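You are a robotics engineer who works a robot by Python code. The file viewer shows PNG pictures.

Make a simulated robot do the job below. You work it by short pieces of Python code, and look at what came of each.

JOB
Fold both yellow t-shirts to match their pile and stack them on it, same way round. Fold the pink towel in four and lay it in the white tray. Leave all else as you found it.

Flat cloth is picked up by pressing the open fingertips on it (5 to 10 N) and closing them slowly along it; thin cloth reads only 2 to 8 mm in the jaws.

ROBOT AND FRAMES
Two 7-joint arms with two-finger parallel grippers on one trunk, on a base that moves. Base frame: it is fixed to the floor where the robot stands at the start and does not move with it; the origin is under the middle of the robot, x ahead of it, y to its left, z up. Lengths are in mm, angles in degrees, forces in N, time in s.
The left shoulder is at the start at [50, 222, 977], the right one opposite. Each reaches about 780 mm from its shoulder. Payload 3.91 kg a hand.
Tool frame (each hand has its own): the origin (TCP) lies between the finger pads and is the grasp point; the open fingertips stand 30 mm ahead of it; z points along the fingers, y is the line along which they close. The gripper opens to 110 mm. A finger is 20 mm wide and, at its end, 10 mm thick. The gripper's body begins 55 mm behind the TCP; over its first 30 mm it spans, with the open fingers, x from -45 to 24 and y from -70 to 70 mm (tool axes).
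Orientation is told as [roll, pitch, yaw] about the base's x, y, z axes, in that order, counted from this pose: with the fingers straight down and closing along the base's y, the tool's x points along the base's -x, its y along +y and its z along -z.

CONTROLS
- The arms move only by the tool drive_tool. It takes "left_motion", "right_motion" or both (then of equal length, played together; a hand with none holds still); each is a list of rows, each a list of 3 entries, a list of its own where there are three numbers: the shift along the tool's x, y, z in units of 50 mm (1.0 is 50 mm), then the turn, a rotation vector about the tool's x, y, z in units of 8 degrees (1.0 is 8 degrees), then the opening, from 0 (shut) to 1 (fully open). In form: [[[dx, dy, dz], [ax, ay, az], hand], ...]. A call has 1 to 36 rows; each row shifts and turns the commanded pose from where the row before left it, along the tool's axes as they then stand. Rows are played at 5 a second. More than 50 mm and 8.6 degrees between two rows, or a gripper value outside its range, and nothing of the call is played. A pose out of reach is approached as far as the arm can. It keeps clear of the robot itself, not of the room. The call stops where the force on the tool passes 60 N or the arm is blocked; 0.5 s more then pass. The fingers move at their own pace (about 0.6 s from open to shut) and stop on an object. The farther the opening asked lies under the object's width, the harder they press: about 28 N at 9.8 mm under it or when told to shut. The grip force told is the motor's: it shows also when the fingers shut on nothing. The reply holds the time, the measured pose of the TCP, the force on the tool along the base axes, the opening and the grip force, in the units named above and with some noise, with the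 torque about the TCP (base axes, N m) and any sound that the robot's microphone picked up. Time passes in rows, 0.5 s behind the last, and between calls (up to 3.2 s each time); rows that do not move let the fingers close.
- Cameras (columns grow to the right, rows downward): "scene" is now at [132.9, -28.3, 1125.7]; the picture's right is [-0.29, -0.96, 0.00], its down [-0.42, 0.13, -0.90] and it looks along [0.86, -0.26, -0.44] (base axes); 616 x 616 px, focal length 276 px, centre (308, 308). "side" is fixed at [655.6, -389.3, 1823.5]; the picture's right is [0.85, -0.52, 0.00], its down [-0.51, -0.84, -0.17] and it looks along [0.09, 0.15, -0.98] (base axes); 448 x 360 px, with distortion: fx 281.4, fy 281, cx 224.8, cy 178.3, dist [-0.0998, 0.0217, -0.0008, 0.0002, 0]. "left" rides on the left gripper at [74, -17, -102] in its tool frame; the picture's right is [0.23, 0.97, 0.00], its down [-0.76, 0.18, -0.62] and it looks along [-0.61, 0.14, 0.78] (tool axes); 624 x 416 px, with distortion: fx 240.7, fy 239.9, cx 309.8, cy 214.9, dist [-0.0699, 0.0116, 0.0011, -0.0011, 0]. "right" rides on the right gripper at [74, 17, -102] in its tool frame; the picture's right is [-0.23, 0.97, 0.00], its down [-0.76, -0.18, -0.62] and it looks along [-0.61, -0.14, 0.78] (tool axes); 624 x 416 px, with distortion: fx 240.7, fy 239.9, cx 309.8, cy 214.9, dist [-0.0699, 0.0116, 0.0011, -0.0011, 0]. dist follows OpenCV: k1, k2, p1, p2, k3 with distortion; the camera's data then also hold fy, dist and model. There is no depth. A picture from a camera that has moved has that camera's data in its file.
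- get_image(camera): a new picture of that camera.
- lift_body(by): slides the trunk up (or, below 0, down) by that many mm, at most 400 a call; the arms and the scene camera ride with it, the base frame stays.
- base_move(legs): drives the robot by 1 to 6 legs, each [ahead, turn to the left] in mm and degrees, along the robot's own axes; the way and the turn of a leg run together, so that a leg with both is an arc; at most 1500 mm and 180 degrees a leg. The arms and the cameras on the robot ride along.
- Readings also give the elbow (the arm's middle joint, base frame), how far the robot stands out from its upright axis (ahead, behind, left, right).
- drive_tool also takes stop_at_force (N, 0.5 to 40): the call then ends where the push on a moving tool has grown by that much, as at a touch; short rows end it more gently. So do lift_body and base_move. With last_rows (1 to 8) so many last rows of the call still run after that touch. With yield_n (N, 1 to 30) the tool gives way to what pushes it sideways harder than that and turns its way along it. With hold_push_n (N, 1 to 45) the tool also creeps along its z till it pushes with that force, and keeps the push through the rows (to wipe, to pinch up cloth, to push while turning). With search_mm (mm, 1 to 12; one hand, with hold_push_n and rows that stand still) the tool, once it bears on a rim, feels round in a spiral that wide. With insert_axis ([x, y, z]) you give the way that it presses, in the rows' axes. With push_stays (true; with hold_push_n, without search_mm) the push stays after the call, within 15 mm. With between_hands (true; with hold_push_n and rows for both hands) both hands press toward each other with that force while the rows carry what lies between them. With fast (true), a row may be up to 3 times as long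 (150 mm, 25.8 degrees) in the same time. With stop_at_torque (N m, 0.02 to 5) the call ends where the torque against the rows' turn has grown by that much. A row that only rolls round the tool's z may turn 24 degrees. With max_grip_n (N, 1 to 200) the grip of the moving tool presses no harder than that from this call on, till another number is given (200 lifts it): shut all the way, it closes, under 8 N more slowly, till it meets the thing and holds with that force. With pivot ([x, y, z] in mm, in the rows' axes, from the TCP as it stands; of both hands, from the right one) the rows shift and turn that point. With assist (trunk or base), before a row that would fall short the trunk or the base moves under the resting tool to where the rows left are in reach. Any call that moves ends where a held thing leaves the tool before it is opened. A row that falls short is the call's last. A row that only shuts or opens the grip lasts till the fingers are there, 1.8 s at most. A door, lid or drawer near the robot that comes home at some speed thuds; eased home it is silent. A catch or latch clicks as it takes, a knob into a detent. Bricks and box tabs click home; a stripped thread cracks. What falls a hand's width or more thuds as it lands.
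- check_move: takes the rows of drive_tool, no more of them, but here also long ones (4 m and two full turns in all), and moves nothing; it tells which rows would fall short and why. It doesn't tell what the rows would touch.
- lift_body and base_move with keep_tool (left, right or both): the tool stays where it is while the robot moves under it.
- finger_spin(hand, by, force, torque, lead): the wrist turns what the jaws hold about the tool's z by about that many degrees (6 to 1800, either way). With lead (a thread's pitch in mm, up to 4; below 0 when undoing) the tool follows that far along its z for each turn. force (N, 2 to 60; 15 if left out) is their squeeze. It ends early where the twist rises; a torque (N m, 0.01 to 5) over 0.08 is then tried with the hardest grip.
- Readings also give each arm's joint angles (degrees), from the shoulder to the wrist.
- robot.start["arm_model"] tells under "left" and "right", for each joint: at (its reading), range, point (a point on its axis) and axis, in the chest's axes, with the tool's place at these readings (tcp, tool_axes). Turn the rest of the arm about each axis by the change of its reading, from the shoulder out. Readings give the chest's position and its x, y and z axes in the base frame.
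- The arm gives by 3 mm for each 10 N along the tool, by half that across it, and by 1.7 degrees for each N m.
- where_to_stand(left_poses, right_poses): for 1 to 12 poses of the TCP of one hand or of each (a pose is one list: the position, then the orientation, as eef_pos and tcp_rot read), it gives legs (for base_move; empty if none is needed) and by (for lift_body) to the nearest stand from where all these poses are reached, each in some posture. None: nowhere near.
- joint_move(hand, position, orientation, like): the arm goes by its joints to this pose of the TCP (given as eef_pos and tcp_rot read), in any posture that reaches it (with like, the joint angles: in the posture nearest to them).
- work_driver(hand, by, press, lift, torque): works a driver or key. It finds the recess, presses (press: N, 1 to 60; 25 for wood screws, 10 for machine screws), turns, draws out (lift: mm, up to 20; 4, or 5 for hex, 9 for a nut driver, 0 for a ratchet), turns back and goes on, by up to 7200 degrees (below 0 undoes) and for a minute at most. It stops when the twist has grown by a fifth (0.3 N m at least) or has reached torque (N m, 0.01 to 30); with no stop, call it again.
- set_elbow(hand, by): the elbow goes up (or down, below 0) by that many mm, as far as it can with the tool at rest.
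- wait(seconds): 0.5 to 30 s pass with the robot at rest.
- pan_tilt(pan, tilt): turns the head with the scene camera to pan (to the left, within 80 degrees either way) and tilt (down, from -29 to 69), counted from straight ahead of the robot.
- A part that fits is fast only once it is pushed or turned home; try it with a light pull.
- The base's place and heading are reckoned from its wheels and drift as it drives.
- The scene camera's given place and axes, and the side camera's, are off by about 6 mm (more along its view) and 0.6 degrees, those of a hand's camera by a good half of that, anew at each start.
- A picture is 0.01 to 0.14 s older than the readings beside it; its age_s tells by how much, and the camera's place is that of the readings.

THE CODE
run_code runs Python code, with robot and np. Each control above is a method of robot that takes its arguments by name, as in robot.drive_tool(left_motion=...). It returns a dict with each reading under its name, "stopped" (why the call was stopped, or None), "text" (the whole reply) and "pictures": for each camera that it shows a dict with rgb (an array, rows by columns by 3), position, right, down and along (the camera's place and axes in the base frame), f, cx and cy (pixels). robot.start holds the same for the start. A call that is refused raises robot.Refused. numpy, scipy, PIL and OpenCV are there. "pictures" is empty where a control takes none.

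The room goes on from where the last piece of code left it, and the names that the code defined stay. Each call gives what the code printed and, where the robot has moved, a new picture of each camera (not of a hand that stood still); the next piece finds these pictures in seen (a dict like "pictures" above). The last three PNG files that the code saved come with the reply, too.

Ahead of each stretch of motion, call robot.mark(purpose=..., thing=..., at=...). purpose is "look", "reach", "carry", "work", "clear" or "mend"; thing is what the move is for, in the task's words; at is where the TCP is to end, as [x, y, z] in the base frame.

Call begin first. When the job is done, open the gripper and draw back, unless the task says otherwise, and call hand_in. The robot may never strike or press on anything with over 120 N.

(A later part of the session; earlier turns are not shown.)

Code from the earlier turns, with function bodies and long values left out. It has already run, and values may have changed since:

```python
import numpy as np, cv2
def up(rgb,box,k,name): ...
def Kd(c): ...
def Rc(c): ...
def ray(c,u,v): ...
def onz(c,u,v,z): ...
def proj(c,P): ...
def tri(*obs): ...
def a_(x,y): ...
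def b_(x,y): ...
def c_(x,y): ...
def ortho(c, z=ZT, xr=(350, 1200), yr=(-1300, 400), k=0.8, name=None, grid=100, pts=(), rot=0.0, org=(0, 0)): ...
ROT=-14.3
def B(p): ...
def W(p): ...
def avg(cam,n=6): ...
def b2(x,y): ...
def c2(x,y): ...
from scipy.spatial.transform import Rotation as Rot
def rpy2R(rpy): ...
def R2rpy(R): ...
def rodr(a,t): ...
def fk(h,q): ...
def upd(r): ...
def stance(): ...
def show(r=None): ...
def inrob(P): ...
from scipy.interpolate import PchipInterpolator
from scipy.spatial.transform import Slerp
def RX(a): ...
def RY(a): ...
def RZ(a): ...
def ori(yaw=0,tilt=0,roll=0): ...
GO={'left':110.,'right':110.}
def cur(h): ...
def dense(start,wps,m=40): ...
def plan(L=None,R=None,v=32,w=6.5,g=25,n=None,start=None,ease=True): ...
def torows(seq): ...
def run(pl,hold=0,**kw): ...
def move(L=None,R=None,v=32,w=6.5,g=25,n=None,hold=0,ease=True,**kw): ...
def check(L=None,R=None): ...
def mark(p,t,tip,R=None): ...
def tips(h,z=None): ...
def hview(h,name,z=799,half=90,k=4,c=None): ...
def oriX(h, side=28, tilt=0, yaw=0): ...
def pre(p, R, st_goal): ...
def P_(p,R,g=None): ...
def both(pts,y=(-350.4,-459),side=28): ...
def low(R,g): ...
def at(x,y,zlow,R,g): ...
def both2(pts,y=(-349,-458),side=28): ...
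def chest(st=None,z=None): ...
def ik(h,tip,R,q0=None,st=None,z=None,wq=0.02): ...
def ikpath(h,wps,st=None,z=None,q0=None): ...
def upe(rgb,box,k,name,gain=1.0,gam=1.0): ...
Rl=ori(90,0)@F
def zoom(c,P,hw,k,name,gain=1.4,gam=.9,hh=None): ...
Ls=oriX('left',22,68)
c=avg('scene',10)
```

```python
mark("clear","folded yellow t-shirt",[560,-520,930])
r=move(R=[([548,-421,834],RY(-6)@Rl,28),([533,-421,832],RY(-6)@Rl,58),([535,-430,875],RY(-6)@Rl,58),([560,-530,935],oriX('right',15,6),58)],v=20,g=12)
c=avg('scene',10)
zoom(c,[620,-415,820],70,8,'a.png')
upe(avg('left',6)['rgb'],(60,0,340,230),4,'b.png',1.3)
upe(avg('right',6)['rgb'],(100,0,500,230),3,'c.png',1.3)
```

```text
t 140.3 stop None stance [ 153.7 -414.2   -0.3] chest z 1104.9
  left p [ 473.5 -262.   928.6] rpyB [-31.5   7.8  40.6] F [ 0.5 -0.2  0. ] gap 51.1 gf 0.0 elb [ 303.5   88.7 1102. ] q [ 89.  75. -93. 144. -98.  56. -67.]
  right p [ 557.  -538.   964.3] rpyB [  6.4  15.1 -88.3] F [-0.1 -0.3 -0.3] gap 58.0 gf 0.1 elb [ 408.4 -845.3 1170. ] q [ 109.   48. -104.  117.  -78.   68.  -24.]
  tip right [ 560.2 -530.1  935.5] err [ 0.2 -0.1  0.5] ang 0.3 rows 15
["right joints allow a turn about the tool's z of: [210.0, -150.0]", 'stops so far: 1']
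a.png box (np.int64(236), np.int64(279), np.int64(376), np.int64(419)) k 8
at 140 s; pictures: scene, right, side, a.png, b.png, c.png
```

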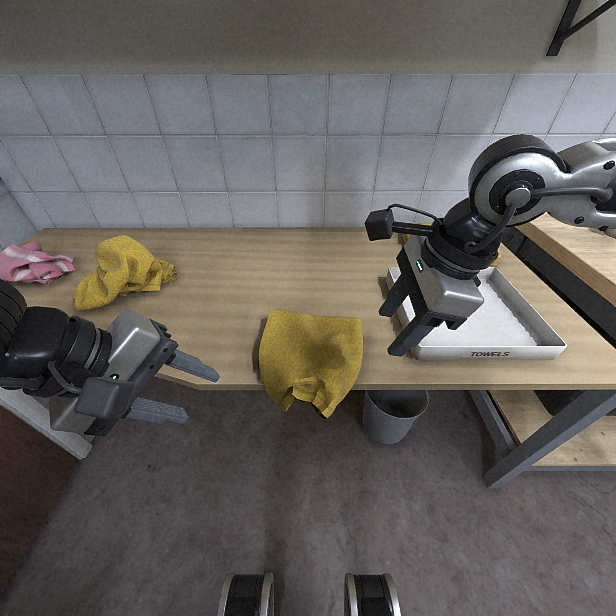

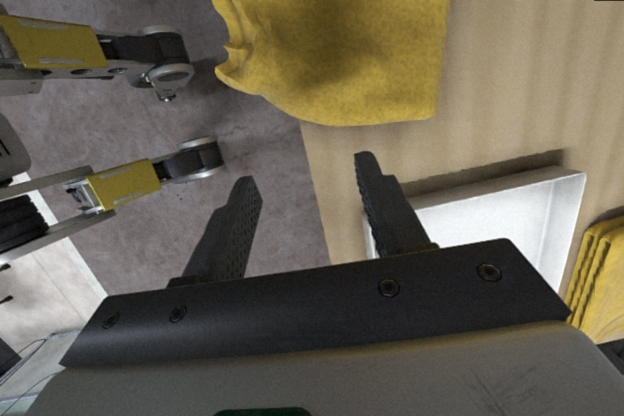

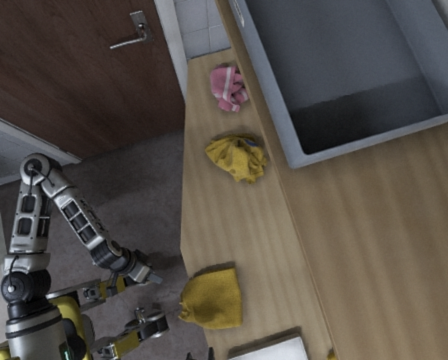

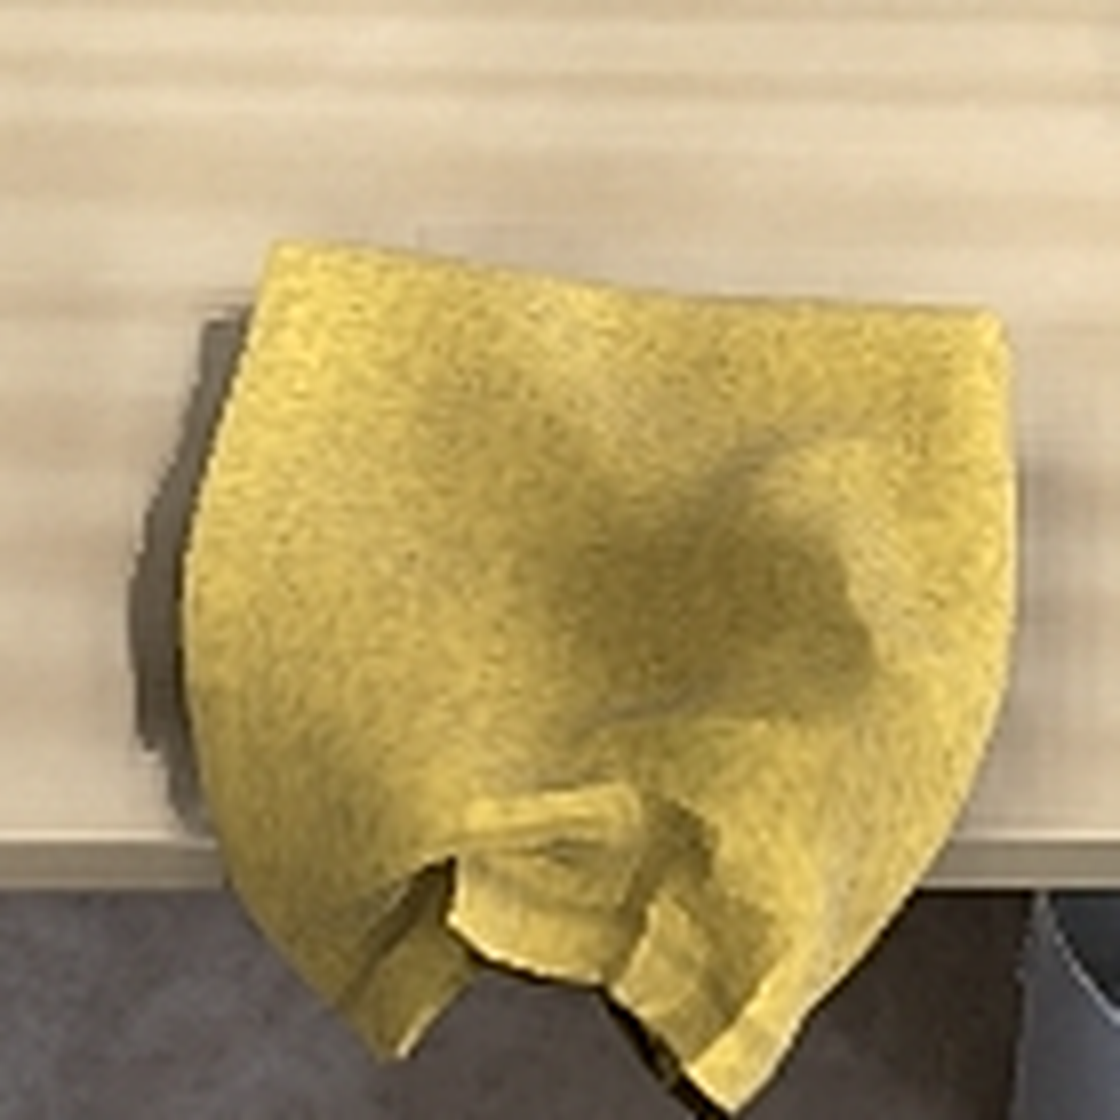

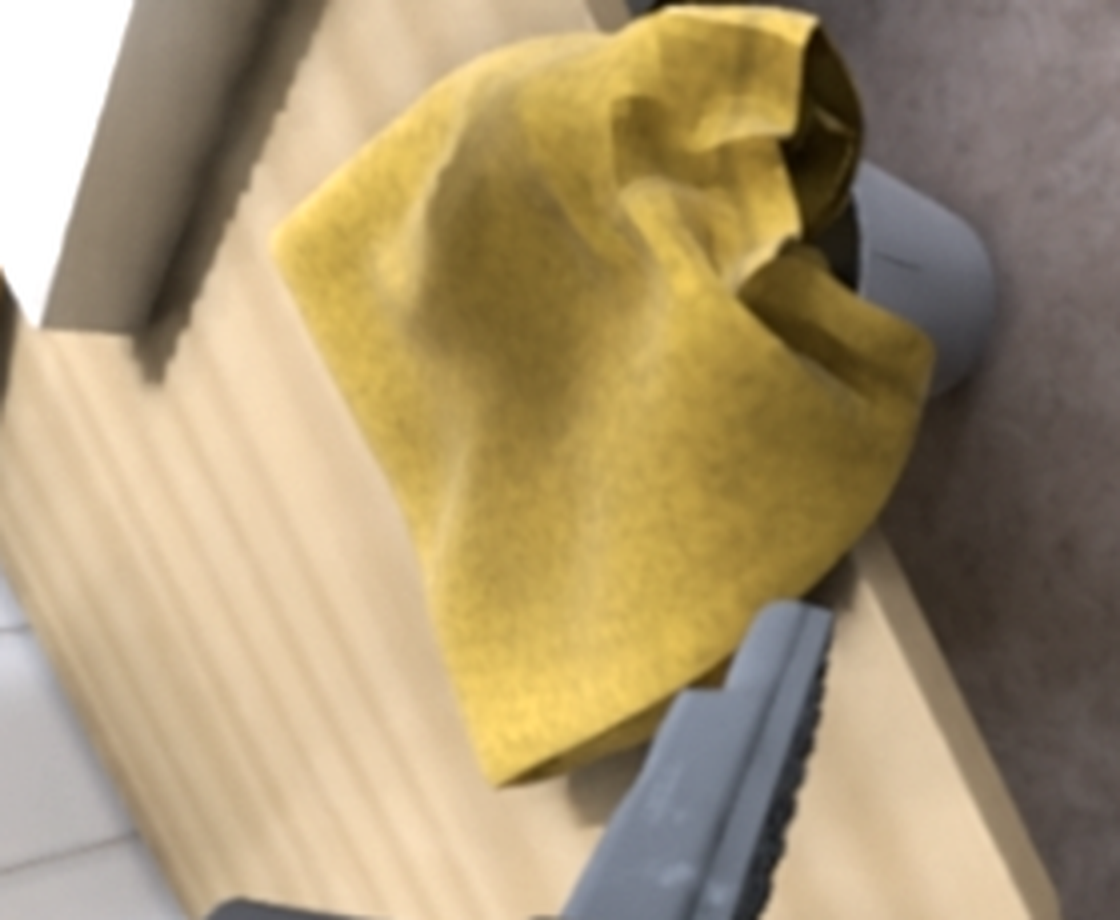

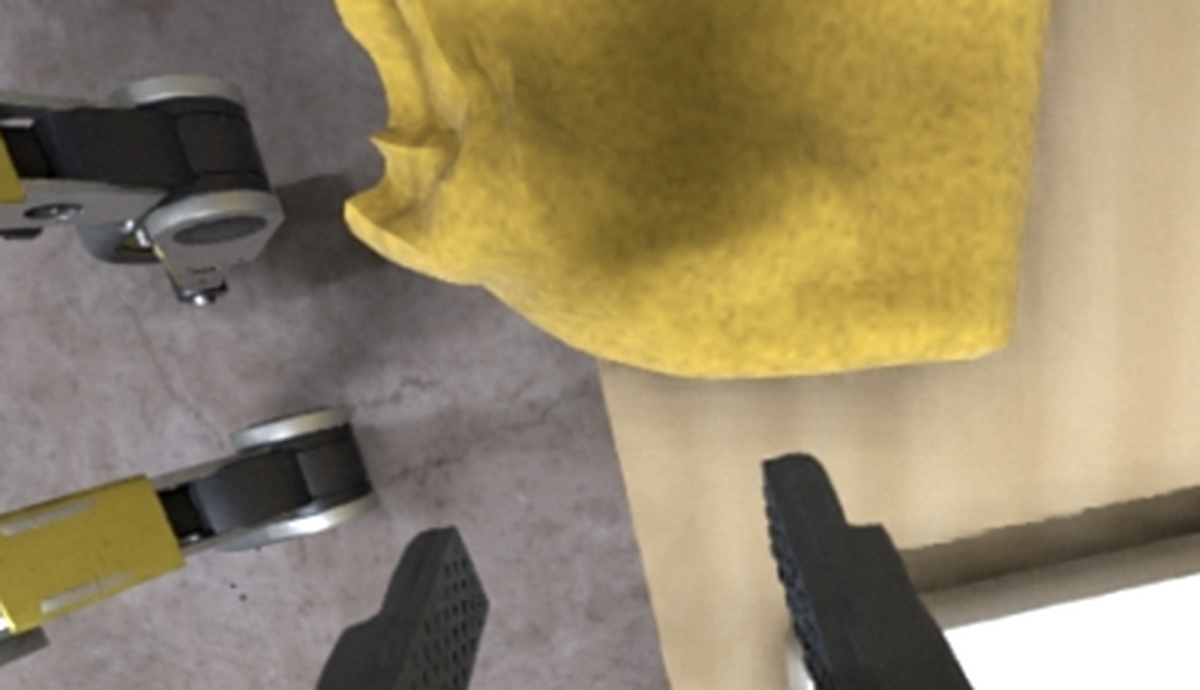

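```python
cS=avg('scene',6);cL=avg('left',6);cR=avg('right',6);cD=avg('side',6)
def zs(x,y,box,k): return (box[0]+x/k-.5,box[1]+y/k-.5)
bs=(236,279);bl=(60,0);br=(100,0)
def T(*o):
    P,e=tri(*o); print(B(P),e); return B(P)
print('left tip');T((cS,*zs(400,1058,bs,8)),(cL,*zs(935,350,bl,4)))
print('right tip');T((cS,*zs(735,1112,bs,8)),(cL,*zs(815,18,bl,4)),(cR,*zs(347,205,br,3)))
print('centre edge L');T((cS,*zs(452,920,bs,8)),(cL,*zs(782,242,bl,4)))
print('centre edge R');T((cS,*zs(648,905,bs,8)),(cL,*zs(780,140,bl,4)),(cR,*zs(372,140,br,3)))
print('fold L');T((cS,*zs(272,242,bs,8)),(cL,*zs(497,783,bl,4)))
print('fold R');T((cS,*zs(1003,315,bs,8)),(cL,*zs(272,235,bl,4)),(cR,*zs(1005,343,br,3)))
print('table edge',B(onz(cS,306,384.5,800)),B(onz(cR,318,200,800)),B(onz(cL,300,200,800)))
ortho(cD,z=815,name='a.png',xr=(440,800),yr=(-600,-240),k=3,rot=ROT,grid=20)
ortho(cS,z=815,name='b.png',xr=(440,800),yr=(-600,-240),k=3,rot=ROT,grid=20);
```

```text
left tip
[ 519.9 -378.6  779.7] [array([ 0.1, -1. ]), array([ 1.4, -0.6])]
right tip
[ 491.5 -439.6  819.6] [array([-4.7, -3.5]), array([ 1.8, -0.4]), array([-0.4,  9.4])]
centre edge L
[ 512.8 -392.4  844.1] [array([ 0. , -0.2]), array([ 0.3, -0.2])]
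centre edge R
[ 513.6 -423.7  834.4] [array([-4.3,  4.4]), array([-7.9, -2.8]), array([3.6, 3.1])]
fold L
[ 713.5 -337.4  839.2] [array([-0.1, -0.2]), array([ 0.2, -0.3])]
fold R
[ 686.7 -522.5  840.5] [array([-1.2, -1.3]), array([-0.1,  2.6]), array([-5. ,  5.7])]
table edge [ 556.2 -413.8  800. ] [ 562.7 -593.4  800. ] [ 568.1 -261.3  800. ]
at 140 s; pictures: a.png, b.png
```

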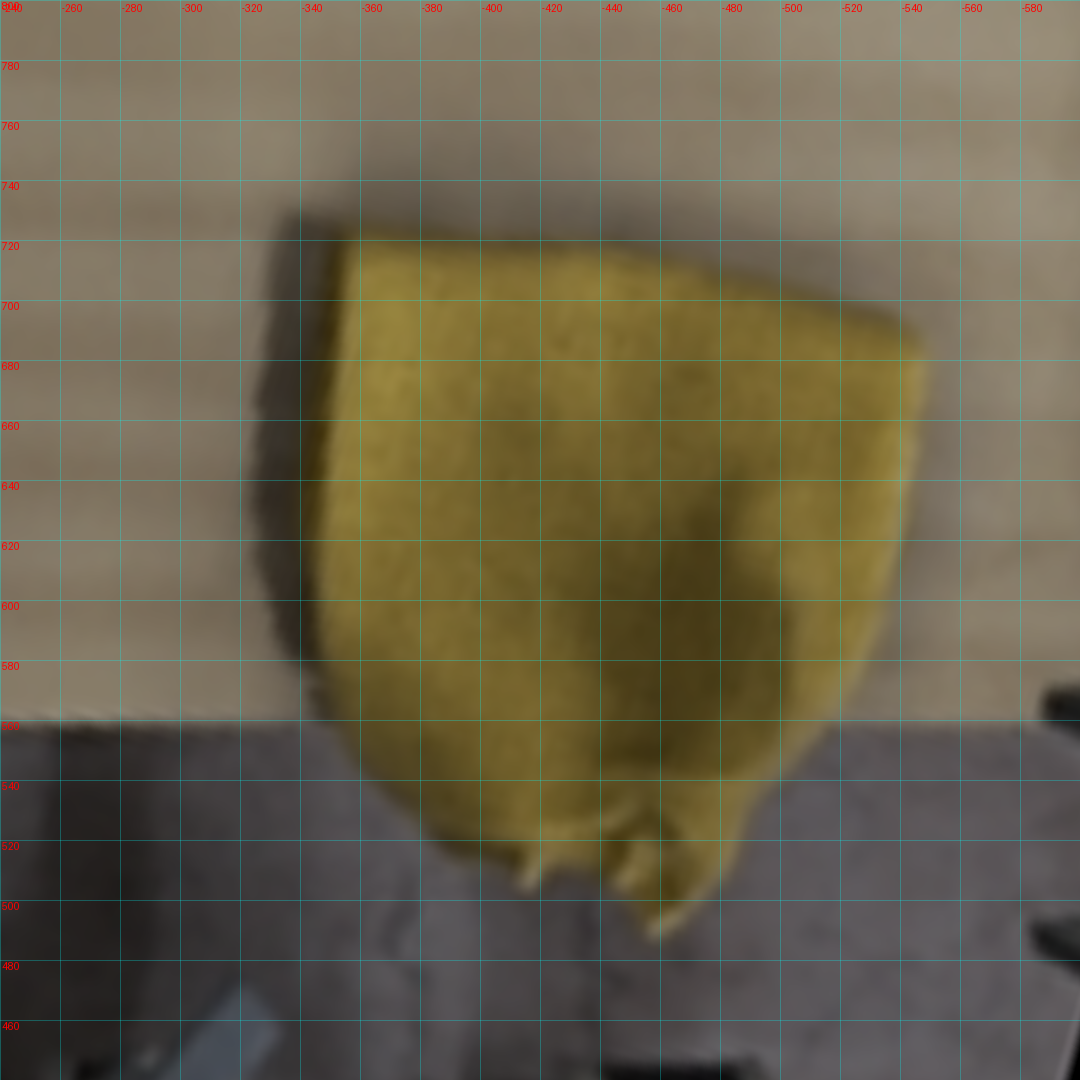

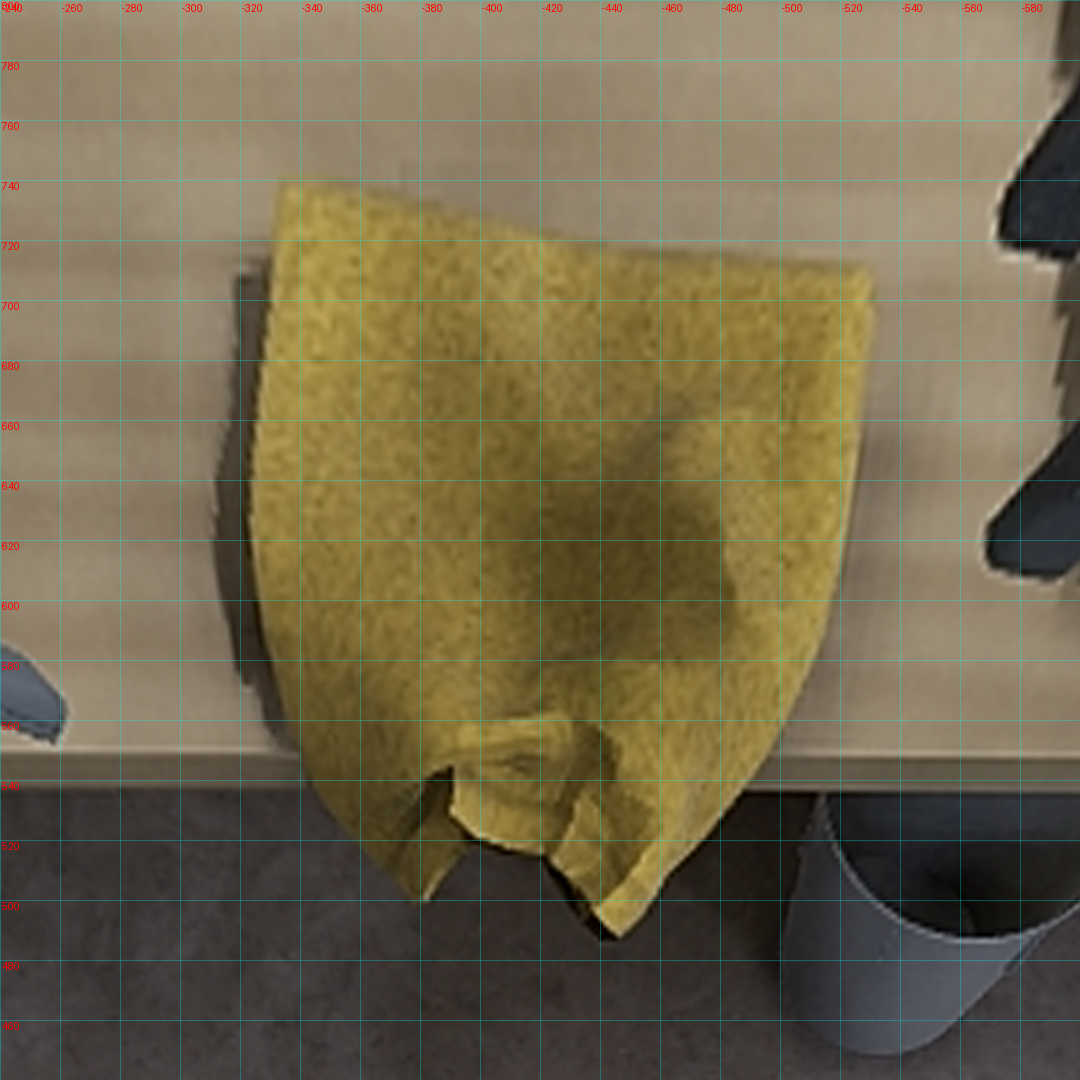

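```python
def ok(L=None,R=None):
    a={h+'_motion':torows(q) for h,q in plan(L,R,v=45,w=8,ease=False).items()}
    n=len(next(iter(a.values())))
    if n>36:
        a={h+'_motion':torows(q) for h,q in plan(L,R,n=36,ease=False).items()}
    t=robot.check_move(**a)['text']; print('check:',t[:400]); return t.startswith('every row')
Rs=oriX('right',6,52)
Lw=[([540,-190,935],oriX('left',15,5,-25),44)]
Rw=[([500,-470,900],oriX('right',10,30),48),([488,-410,846],Rs,46)]
mark("mend","folded yellow t-shirt, hem",[488,-410,846],Rs)
if ok(Lw,Rw+[([532,-408,838],Rs)]):
    r=move(Lw,Rw,w=7)
    cR=avg('right',6); upe(cR['rgb'],(120,0,480,260),3,'a.png',1.4)
    cS=avg('scene',6); zoom(cS,[520,-410,830],60,8,'b.png')
    cL=avg('left',6)
```

```text
Traceback (most recent call last):
  File "code52", line 12, in <module>
    if ok(Lw,Rw+[([532,-408,838],Rs)]):
       ~~^^^^^^^^^^^^^^^^^^^^^^^^^^^^^
  File "code52", line 3, in ok
    a={h+'_motion':torows(q) for h,q in plan(L,R,v=45,w=8,ease=False).items()}
                                        ~~~~^^^^^^^^^^^^^^^^^^^^^^^^^
  File "code12", line 24, in plan
    cost=np.maximum(cost,np.maximum(np.maximum(dp,da),np.abs(np.diff(G))/g))
ValueError: operands could not be broadcast together with shapes (40,) (120,)
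at 140 s; pictures: none, as the robot has not moved
```

```python
_dense=dense
def dense(start,wps,m=None):
    P=np.array([start[0]]+[np.array(w[0],float) for w in wps]); Rs=[start[1]]; G=[start[2]]
    for w in wps:
        Rs.append(Rs[-1] if len(w)<2 or w[1] is None else w[1]); G.append(G[-1] if len(w)<3 or w[2] is None else w[2])
    k=np.arange(len(P)); u=np.linspace(0,k[-1],841)
    return (PchipInterpolator(k,P)(u) if len(P)>2 else P[0]+np.outer(u,P[1]-P[0])), Slerp(k,Rot.from_matrix(Rs))(u).as_matrix(), np.interp(u,k,G)
if ok(Lw,Rw+[([532,-408,838],Rs)]):
    r=move(Lw,Rw,w=7)
    cR=avg('right',6); upe(cR['rgb'],(120,0,480,260),3,'a.png',1.4)
    cS=avg('scene',6); zoom(cS,[520,-410,830],60,8,'b.png')
    cL=avg('left',6)
```

```text
check: every row is in reach
t 142.3 stop None stance [ 153.7 -414.3   -0.4] chest z 1104.9
  left p [ 541.8 -181.9  964.5] rpyB [-5.3 14.9 63.3] F [ 0.8  0.4 -0.4] gap 45.2 gf 0.2 elb [ 342.9   71.9 1127. ] q [100.  67. -93. 115. -72.  83. -68.]
  right p [ 463.5 -412.6  864.2] rpyB [ 52.1   3.6 -85.2] F [-1.7 -0.7  0.9] gap 45.6 gf 0.0 elb [ 499.7 -596.  1130. ] q [  97.   -5. -125.  134. -146.  100.   56.]
  tip left [ 540.8 -190.   935.6] err [ 0.8 -0.   0.6] ang 0.4 rows 8
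  tip right [ 487.  -409.5  845.8] err [-1.   0.5 -0.2] ang 0.1 rows 8
["left joints allow a turn about the tool's z of: [100.0, -240.0]", "right joints allow a turn about the tool's z of: [140.0, -80.0]", 'stops so far: 1']
b.png box (np.int64(243), np.int64(333), np.int64(363), np.int64(453)) k 8
at 142 s; pictures: scene, right, left, side, a.png, b.png
```

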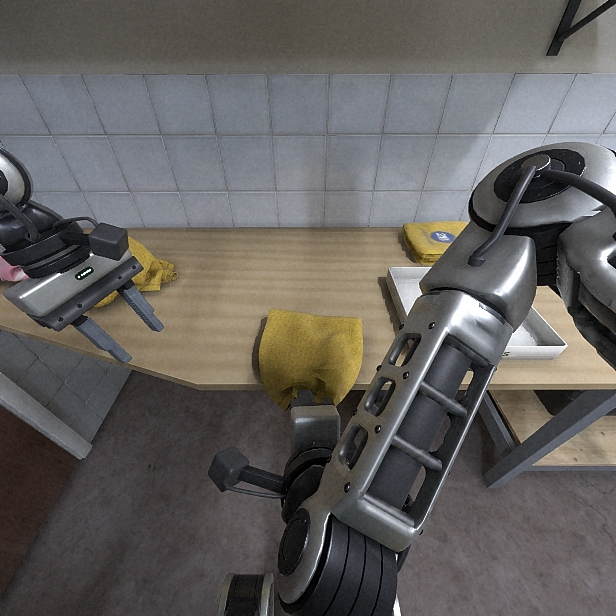

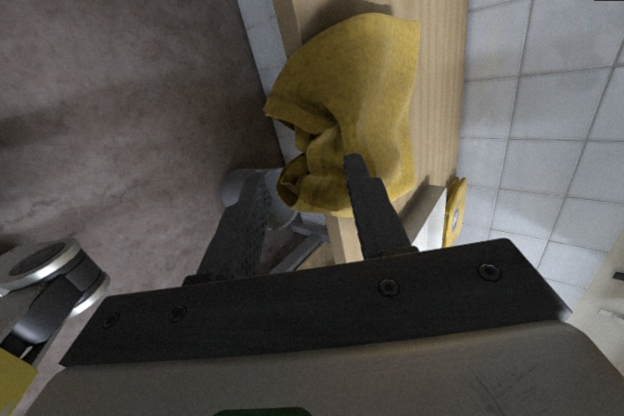

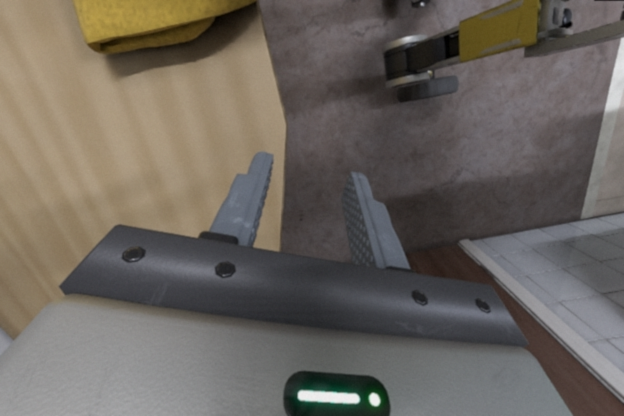

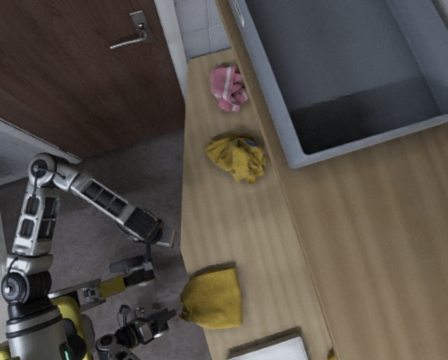

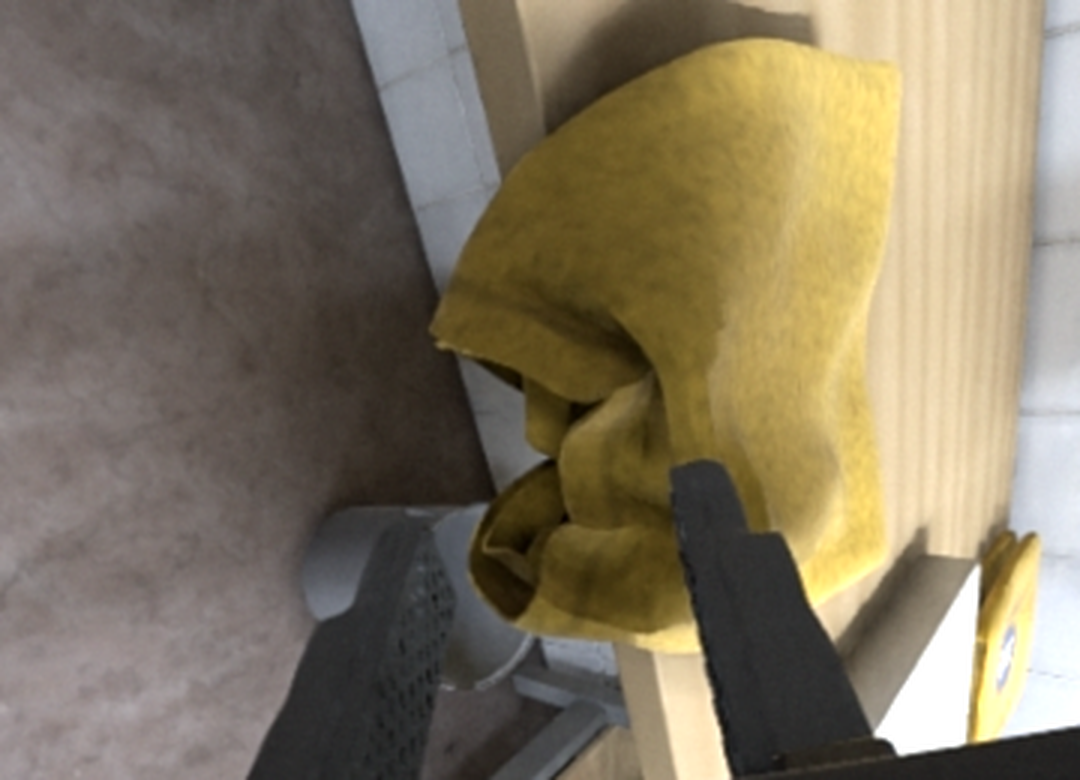

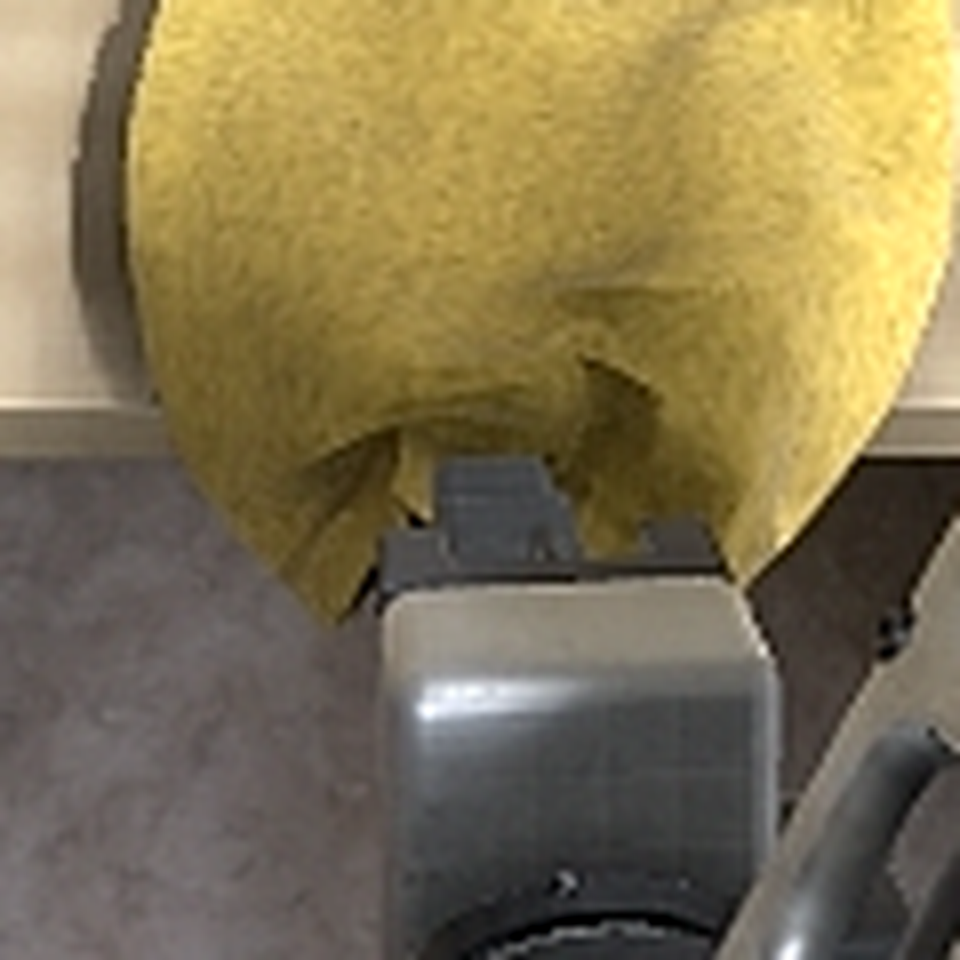

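```python
def ony(c,u,v,y):
    r_=B(ray(c,u,v)); o=B(c['position']); return o+r_*(y-o[1])/r_[1]
print([ony(cR,307,155,y) for y in (-400,-408,-416)],[ony(cR,296,146,y) for y in (-400,-408)],[ony(cR,345,140,y) for y in (-400,-408)])
mark("mend","folded yellow t-shirt, open the half fold",[531,-408,836],Rs)
r=move(R=[([510,-409,838],Rs,44),([531,-408,836],Rs,44)],v=14)
upe(avg('right',4)['rgb'],(120,0,480,260),3,'a.png',1.4)
r=move(R=[([531,-408,836],Rs,0)],n=3,hold=3,ease=False)
upe(avg('right',4)['rgb'],(120,0,480,260),3,'b.png',1.4)
```

```text
[array([ 499.3, -400. ,  835.4]), array([ 517.3, -408. ,  817.7]), array([ 535.4, -416. ,  799.9])] [array([ 515. , -400. ,  810.8]), array([ 535.6, -408. ,  789.1])] [array([ 528.1, -400. ,  846.9]), array([ 550.9, -408. ,  831.1])]
t 144.3 stop None stance [ 153.7 -414.2   -0.3] chest z 1104.9
  left p [ 541.1 -182.2  964.7] rpyB [-5.3 15.  63.4] F [ 1.1  0.6 -0.4] gap 45.2 gf 0.0 elb [ 342.9   71.9 1127. ] q [100.  67. -93. 115. -72.  83. -68.]
  right p [ 507.  -411.2  853.6] rpyB [ 52.    3.6 -85.1] F [-3.2 -0.7  0.3] gap 45.6 gf 0.0 elb [ 501.3 -618.3 1138. ] q [  99.   -1. -127.  129. -149.   91.   51.]
  tip right [ 530.4 -408.   835.2] err [-0.6 -0.  -0.8] ang 0.2 rows 5
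["right joints allow a turn about the tool's z of: [140.0, -80.0]", 'stops so far: 1']
t 145.6 stop None stance [ 153.7 -414.2   -0.3] chest z 1104.9
  left p [ 541.  -182.3  964.7] rpyB [-5.2 15.  63.4] F [ 1.   0.6 -0.4] gap 45.2 gf 0.0 elb [ 342.9   71.9 1127. ] q [100.  67. -93. 115. -72.  83. -68.]
  right p [ 508.1 -410.7  853.4] rpyB [ 52.2   3.6 -85.5] F [-3.3 -0.7  0.3] gap 1.7 gf 27.5 elb [ 501.  -617.4 1136. ] q [  98.   -1. -127.  128. -149.   92.   52.]
  tip right [ 531.6 -407.7  835. ] err [ 0.6  0.3 -1. ] ang 0.3 rows 6
['left_mean force: [1.12, 0.26, -0.48]', 'right_mean force: [-3.46, 0.02, 0.18]', "right joints allow a turn about the tool's z of: [140.0, -80.0]", 'stops so far: 1']
at 146 s; pictures: scene, right, side, a.png, b.png
```

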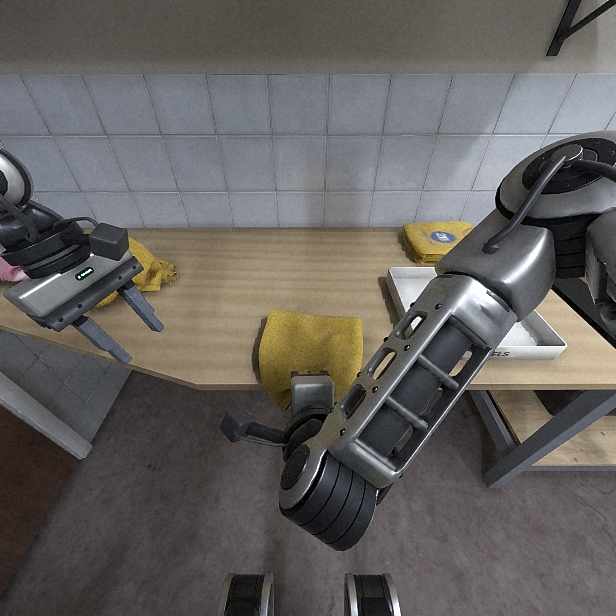

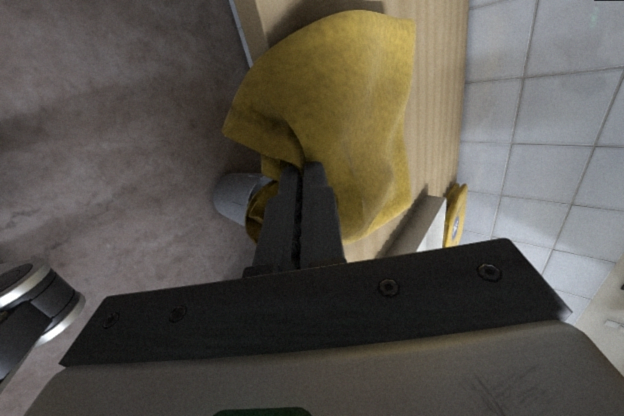

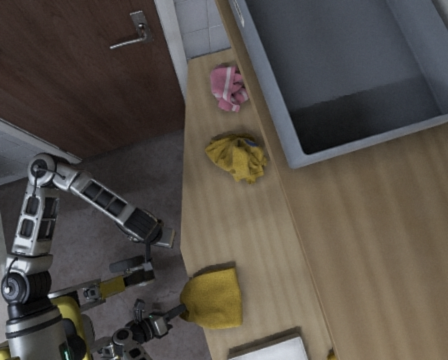

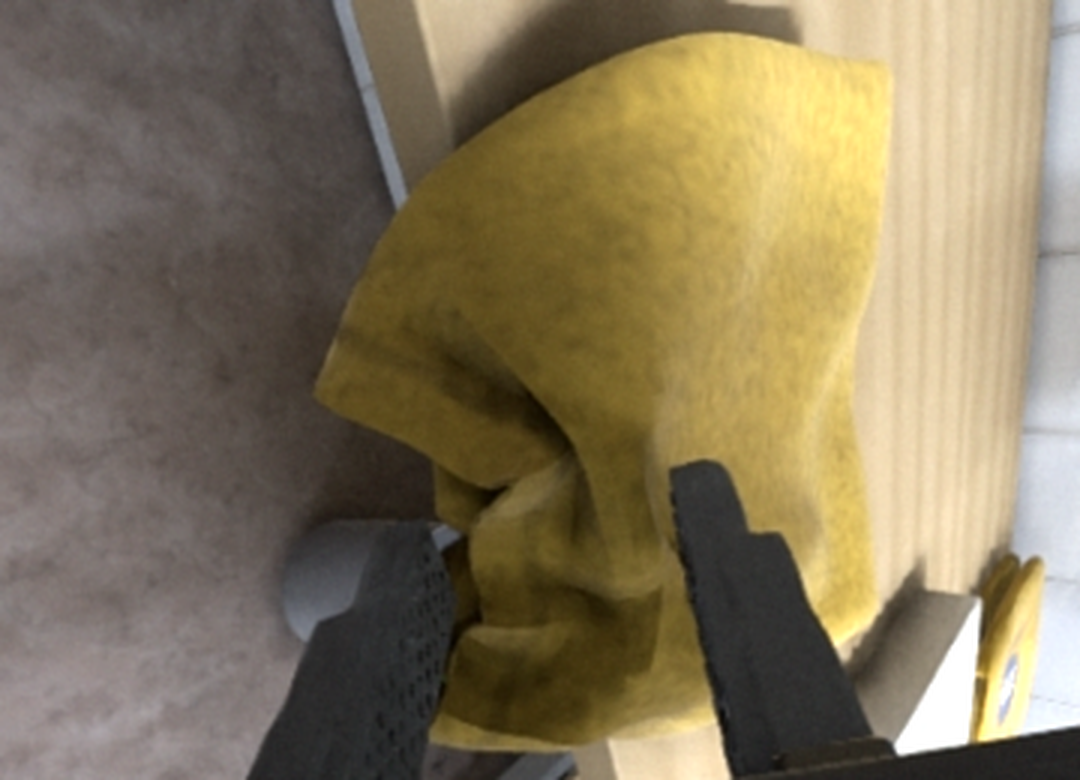

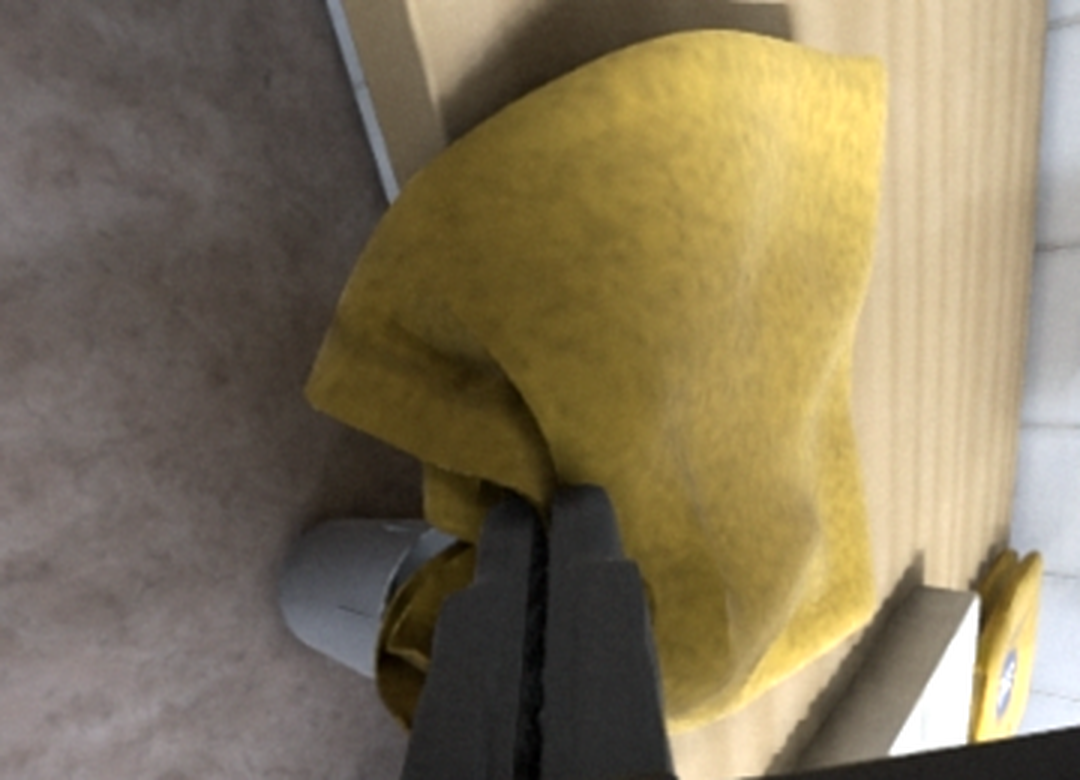

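```python
Rw=[([545,-410,890],oriX('right',8,45)),([620,-416,965],oriX('right',10,32)),([735,-424,1000],oriX('right',12,25))]
if ok(None,Rw):
    r=move(R=Rw,v=22)
    cS=avg('scene',8); zoom(cS,[660,-420,860],75,7,'b.png')
    zoom(avg('side',6),[660,-420,830],50,8,'a.png')
```

```text
check: every row is in reach
t 149.2 stop None stance [ 153.7 -414.2   -0.4] chest z 1105.3
  left p [ 541.  -182.3  964.7] rpyB [-5.3 15.  63.4] F [0.9 0.6 0.1] gap 45.2 gf 0.1 elb [ 342.9   71.9 1127. ] q [100.  67. -93. 115. -72.  83. -68.]
  right p [ 722.  -430.5 1026.7] rpyB [ 25.7  10.7 -84.8] F [-1.7 -0.6  1.3] gap 1.7 gf 28.1 elb [ 478.4 -706.7 1202. ] q [ 110.   17. -103.   79.  -86.   64.  -30.]
  tip right [ 734.5 -424.3 1000.1] err [-0.5 -0.3  0.1] ang 0.3 rows 15
["right joints allow a turn about the tool's z of: [200.0, -140.0]", 'stops so far: 1']
b.png box (np.int64(234), np.int64(244), np.int64(384), np.int64(394)) k 7
a.png box (np.int64(172), np.int64(241), np.int64(272), np.int64(341)) k 8
at 150 s; pictures: scene, right, side, b.png, a.png
```

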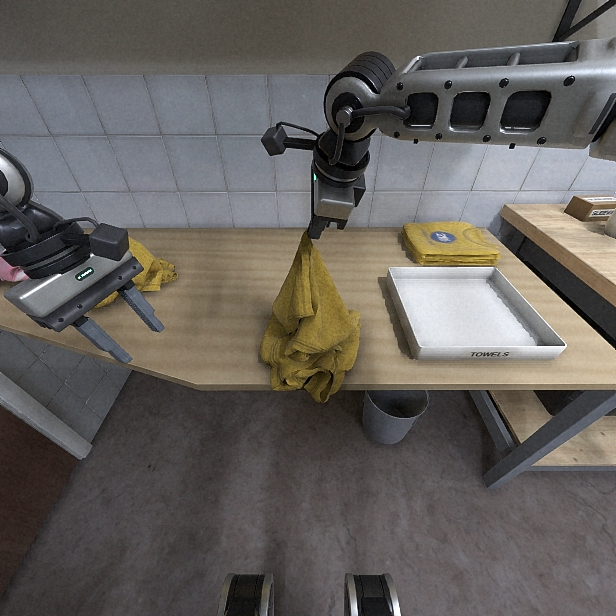

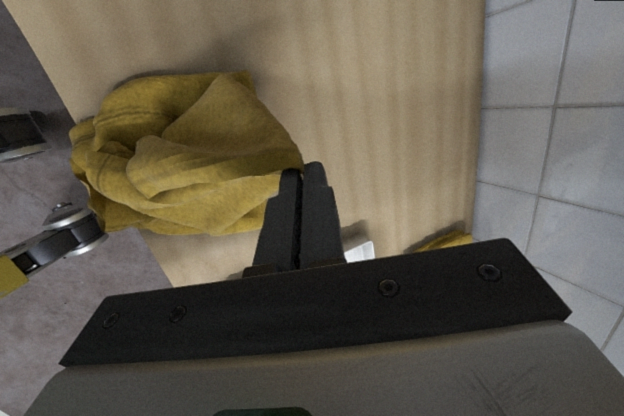

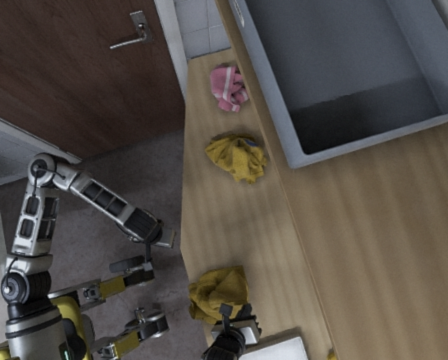

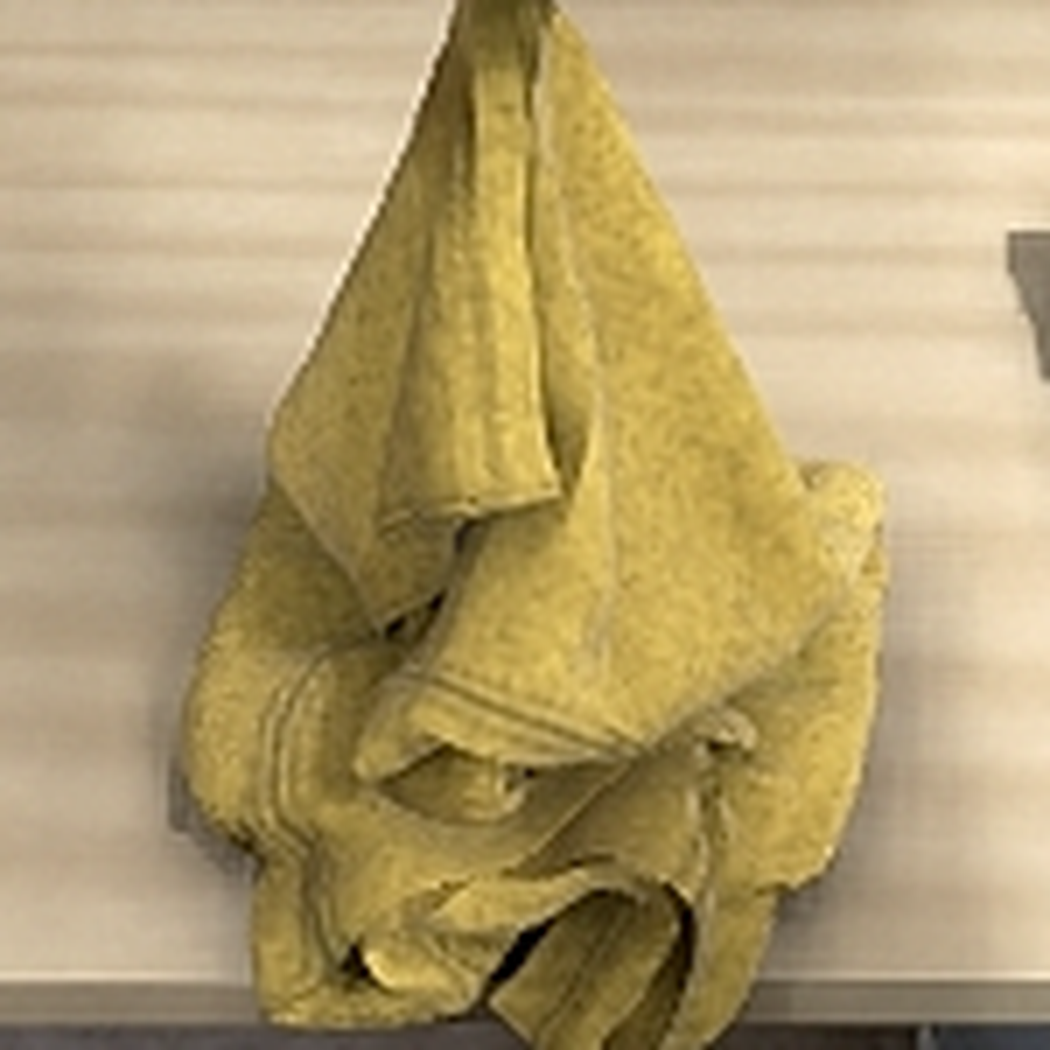

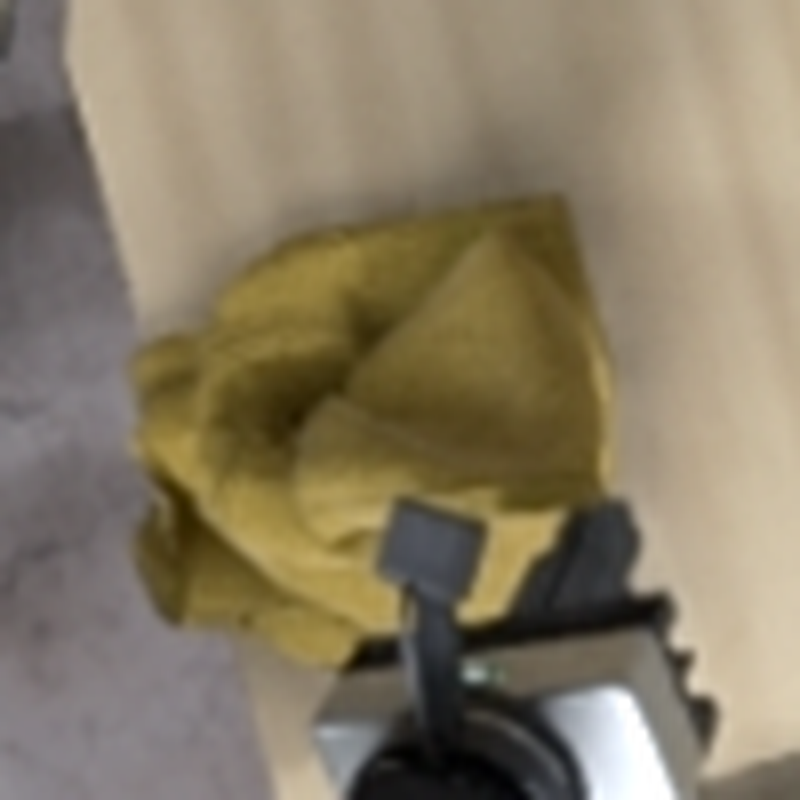

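```python
mark("mend","yellow t-shirt, hang by the hem to find its corners",[660,-420,1140])
Rw=[([700,-422,1070],oriX('right',25,30)),([660,-420,1140],oriX('right',42,32))]
if ok(None,Rw):
    r=move(R=Rw,v=22)
    cS=avg('scene',10); zoom(cS,[660,-420,985],75,6,'b.png',hh=115)
    cR=avg('right',6); upe(cR['rgb'],(60,0,420,260),3,'a.png',1.4)
```

```text
check: every row is in reach
t 151.8 stop None stance [ 153.7 -414.2   -0.3] chest z 1104.3
  left p [ 541.2 -182.1  964.5] rpyB [-5.2 15.  63.4] F [0.7 0.4 0.1] gap 45.2 gf 0.0 elb [ 342.9   71.9 1127. ] q [100.  67. -93. 115. -72.  83. -68.]
  right p [ 648.7 -440.4 1159.5] rpyB [ 39.6  34.8 -64.8] F [-0.7 -1.8 -4.1] gap 1.7 gf 27.9 elb [ 431.3 -805.4 1201. ] q [113.  38. -86.  98. -72.  54. -39.]
  tip right [ 660.4 -420.3 1140.5] err [ 0.4 -0.3  0.5] ang 0.4 rows 9
["right joints allow a turn about the tool's z of: [260.0, -130.0]", 'stops so far: 1']
b.png box (np.int64(234), np.int64(147), np.int64(384), np.int64(377)) k 6
at 153 s; pictures: scene, right, side, b.png, a.png
```

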